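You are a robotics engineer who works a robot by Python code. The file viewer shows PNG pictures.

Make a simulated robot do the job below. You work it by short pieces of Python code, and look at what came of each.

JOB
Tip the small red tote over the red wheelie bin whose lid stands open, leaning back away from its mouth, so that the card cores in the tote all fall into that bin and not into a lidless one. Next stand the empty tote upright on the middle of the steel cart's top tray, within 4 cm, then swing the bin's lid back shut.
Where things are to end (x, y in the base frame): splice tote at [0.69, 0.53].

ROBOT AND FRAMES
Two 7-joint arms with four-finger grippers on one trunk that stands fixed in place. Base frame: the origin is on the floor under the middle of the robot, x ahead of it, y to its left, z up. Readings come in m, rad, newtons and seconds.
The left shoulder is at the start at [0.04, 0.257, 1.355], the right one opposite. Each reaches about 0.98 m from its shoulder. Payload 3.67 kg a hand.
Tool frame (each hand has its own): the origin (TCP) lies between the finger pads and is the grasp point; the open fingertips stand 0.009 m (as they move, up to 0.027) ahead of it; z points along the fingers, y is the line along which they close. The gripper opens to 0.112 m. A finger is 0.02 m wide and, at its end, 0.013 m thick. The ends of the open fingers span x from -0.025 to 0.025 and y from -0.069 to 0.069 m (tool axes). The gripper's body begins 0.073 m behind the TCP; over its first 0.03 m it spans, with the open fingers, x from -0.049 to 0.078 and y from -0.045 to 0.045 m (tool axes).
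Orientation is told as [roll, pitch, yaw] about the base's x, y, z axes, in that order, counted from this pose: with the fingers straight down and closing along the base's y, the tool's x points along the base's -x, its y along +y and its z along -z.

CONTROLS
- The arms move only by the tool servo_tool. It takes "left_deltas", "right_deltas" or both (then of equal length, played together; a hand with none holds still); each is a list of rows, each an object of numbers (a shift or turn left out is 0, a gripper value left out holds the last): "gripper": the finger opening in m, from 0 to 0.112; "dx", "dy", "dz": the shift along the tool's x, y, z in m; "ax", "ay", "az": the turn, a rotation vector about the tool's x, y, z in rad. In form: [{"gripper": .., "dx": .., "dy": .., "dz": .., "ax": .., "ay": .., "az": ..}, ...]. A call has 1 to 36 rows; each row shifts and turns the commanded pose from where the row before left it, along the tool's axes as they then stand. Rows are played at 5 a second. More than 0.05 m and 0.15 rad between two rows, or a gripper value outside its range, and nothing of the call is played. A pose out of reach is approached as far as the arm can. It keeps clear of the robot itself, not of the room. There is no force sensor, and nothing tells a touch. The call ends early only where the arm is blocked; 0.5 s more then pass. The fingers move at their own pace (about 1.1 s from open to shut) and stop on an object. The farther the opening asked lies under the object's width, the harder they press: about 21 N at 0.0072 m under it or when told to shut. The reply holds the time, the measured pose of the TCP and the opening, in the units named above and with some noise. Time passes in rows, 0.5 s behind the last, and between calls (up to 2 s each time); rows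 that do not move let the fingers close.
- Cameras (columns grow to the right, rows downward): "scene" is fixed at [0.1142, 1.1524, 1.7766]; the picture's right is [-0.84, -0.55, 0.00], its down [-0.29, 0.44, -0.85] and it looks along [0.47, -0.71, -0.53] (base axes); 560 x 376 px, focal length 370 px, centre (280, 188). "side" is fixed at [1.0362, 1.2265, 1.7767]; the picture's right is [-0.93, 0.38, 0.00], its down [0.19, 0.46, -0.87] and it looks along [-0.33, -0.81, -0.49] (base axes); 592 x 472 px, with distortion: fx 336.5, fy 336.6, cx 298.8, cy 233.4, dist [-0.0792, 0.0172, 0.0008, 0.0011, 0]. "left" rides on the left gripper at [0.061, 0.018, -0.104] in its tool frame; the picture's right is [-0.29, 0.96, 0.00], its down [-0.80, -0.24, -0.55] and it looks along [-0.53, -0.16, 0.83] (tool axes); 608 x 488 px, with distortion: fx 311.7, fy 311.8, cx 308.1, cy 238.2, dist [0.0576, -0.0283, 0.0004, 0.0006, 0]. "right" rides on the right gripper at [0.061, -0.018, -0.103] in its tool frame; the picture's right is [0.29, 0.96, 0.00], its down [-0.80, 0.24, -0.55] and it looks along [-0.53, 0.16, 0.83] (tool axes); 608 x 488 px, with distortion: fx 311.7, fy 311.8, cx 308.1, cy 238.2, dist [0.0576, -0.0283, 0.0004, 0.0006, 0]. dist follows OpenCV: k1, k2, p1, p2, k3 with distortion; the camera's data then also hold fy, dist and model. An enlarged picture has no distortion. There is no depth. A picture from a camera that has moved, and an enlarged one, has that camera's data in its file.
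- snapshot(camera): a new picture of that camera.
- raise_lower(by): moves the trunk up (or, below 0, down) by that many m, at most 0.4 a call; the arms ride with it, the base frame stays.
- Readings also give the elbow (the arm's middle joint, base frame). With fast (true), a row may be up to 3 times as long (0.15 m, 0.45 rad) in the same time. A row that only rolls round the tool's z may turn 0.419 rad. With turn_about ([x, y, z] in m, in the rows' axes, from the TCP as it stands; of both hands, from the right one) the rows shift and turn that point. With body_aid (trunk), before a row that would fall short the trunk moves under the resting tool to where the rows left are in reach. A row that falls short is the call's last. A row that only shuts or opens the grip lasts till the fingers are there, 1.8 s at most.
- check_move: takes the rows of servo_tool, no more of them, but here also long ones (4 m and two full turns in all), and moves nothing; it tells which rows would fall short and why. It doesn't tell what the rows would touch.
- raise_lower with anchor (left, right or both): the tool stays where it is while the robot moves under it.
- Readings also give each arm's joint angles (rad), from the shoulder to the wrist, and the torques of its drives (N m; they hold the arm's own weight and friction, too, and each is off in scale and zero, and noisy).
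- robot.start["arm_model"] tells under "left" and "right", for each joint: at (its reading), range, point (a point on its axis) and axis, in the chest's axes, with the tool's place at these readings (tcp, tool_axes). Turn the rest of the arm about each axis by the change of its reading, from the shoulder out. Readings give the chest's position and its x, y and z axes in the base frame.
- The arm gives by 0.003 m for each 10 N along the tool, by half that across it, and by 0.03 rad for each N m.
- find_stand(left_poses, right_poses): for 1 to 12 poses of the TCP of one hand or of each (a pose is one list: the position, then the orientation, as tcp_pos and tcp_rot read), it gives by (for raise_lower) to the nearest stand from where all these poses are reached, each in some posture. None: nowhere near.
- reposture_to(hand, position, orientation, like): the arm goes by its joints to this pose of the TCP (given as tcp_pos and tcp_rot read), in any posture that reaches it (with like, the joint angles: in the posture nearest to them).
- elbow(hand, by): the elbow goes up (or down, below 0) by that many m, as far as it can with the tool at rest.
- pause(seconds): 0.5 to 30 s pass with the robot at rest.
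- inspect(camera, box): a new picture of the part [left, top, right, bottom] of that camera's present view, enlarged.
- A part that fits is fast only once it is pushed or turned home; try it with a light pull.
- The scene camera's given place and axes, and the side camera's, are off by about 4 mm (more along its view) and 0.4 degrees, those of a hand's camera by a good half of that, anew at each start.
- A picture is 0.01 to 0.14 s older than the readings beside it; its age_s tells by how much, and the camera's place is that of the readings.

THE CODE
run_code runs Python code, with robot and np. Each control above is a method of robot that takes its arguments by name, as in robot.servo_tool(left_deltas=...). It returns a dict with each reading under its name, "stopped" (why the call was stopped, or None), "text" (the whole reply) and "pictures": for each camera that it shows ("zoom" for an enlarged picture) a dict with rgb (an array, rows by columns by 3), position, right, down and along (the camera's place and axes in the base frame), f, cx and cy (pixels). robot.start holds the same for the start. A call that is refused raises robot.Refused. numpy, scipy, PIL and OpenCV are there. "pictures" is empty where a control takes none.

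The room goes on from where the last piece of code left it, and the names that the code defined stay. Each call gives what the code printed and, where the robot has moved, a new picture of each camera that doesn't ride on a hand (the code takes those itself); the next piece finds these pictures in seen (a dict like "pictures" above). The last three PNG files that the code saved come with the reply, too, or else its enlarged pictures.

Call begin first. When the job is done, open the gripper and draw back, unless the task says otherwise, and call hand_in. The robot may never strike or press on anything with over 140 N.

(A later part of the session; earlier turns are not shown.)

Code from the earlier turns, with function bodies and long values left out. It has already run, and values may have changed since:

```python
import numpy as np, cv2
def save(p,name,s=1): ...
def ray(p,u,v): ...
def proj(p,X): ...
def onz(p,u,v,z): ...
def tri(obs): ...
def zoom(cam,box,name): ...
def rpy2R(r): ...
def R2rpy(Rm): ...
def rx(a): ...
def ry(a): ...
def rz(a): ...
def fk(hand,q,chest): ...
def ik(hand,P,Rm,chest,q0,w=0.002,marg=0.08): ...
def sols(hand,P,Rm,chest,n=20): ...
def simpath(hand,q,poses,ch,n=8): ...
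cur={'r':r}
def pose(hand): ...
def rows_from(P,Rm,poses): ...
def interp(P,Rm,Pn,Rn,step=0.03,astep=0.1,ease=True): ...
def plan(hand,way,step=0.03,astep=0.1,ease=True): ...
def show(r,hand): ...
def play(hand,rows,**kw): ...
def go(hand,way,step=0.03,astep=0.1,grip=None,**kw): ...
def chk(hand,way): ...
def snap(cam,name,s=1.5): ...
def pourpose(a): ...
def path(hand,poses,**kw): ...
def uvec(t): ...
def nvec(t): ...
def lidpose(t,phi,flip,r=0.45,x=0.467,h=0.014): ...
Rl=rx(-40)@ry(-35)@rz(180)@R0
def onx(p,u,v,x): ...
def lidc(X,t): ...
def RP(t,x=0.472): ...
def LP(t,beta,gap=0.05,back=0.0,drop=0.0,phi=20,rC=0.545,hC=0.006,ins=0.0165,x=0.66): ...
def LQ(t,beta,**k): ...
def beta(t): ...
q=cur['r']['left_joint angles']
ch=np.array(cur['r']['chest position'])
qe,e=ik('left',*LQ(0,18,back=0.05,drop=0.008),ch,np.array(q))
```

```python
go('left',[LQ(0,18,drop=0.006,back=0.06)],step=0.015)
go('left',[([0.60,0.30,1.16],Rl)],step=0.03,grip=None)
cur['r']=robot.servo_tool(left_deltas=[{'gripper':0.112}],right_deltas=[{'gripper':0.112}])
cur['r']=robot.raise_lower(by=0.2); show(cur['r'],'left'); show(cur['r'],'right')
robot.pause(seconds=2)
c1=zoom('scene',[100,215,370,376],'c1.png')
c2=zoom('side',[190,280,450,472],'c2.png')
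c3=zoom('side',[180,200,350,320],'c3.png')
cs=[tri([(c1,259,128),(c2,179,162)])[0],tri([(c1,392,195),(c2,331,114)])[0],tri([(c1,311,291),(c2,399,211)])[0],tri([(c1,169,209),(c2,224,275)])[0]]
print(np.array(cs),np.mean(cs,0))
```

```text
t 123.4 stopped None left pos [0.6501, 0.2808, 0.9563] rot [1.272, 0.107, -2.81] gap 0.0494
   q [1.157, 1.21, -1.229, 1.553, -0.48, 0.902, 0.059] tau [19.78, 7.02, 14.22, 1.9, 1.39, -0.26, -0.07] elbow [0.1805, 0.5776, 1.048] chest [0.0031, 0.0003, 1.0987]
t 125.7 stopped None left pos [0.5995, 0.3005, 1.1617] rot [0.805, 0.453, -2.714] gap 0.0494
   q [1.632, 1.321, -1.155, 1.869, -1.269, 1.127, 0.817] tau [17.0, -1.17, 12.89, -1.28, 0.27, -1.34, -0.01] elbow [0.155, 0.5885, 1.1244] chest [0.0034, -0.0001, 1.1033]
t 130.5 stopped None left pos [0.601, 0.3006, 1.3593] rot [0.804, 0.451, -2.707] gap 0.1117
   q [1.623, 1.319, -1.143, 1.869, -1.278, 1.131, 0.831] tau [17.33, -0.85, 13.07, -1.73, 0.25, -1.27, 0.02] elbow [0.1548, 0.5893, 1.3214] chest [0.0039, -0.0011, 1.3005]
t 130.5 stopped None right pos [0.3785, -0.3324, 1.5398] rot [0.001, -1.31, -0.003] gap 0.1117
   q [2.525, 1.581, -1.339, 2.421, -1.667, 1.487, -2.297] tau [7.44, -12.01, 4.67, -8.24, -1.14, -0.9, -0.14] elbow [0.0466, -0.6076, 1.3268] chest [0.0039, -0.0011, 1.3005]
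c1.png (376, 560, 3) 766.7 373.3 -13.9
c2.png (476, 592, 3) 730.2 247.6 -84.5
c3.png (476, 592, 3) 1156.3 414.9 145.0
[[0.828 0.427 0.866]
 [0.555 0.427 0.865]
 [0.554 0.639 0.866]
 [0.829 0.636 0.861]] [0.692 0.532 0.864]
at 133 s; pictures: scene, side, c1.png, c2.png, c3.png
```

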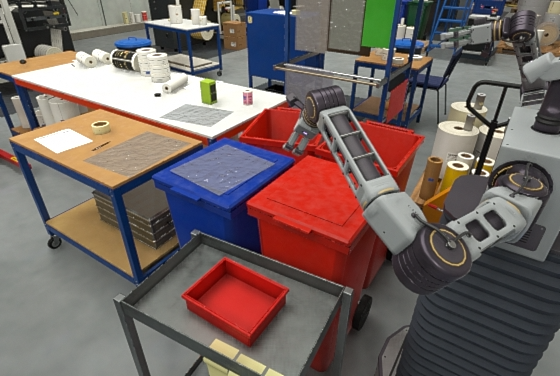

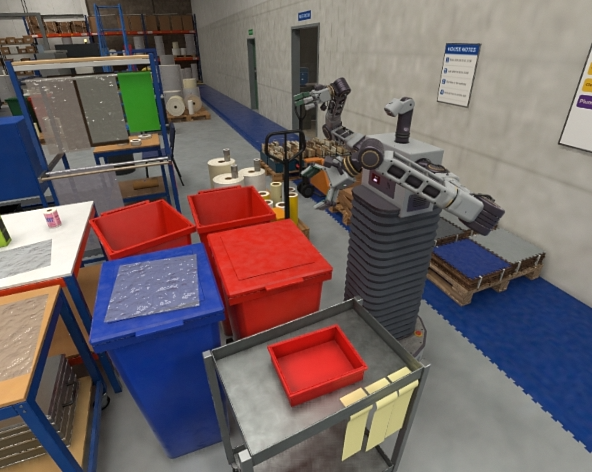

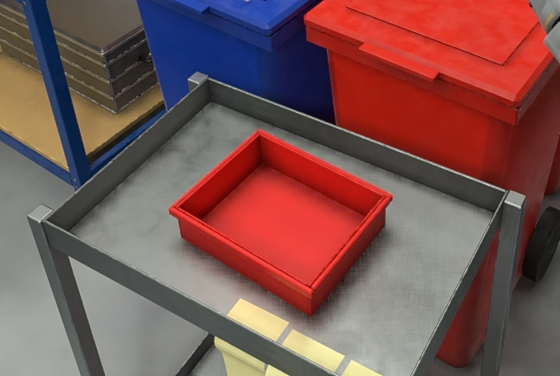

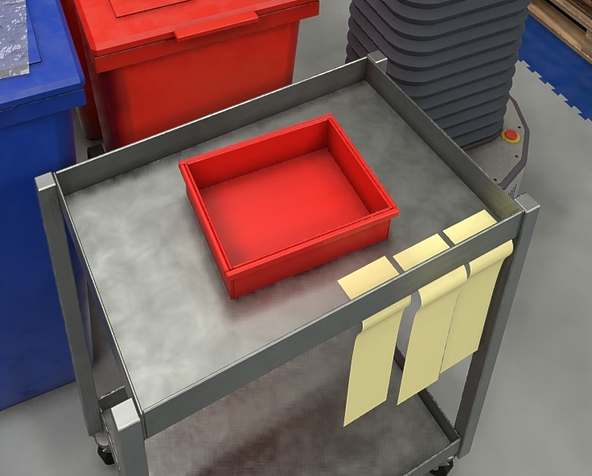

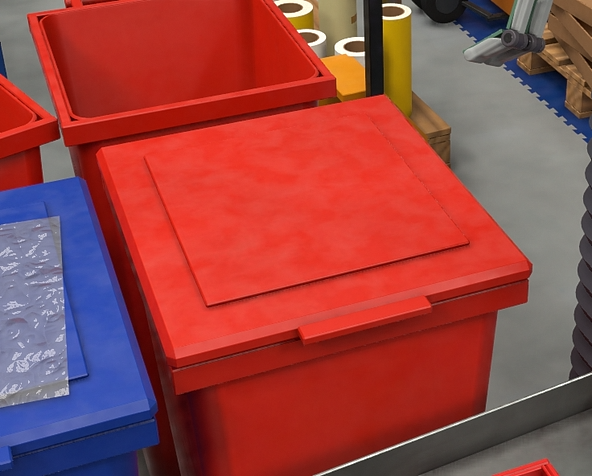

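Request:
hand_in()

```text
Handed in.
```

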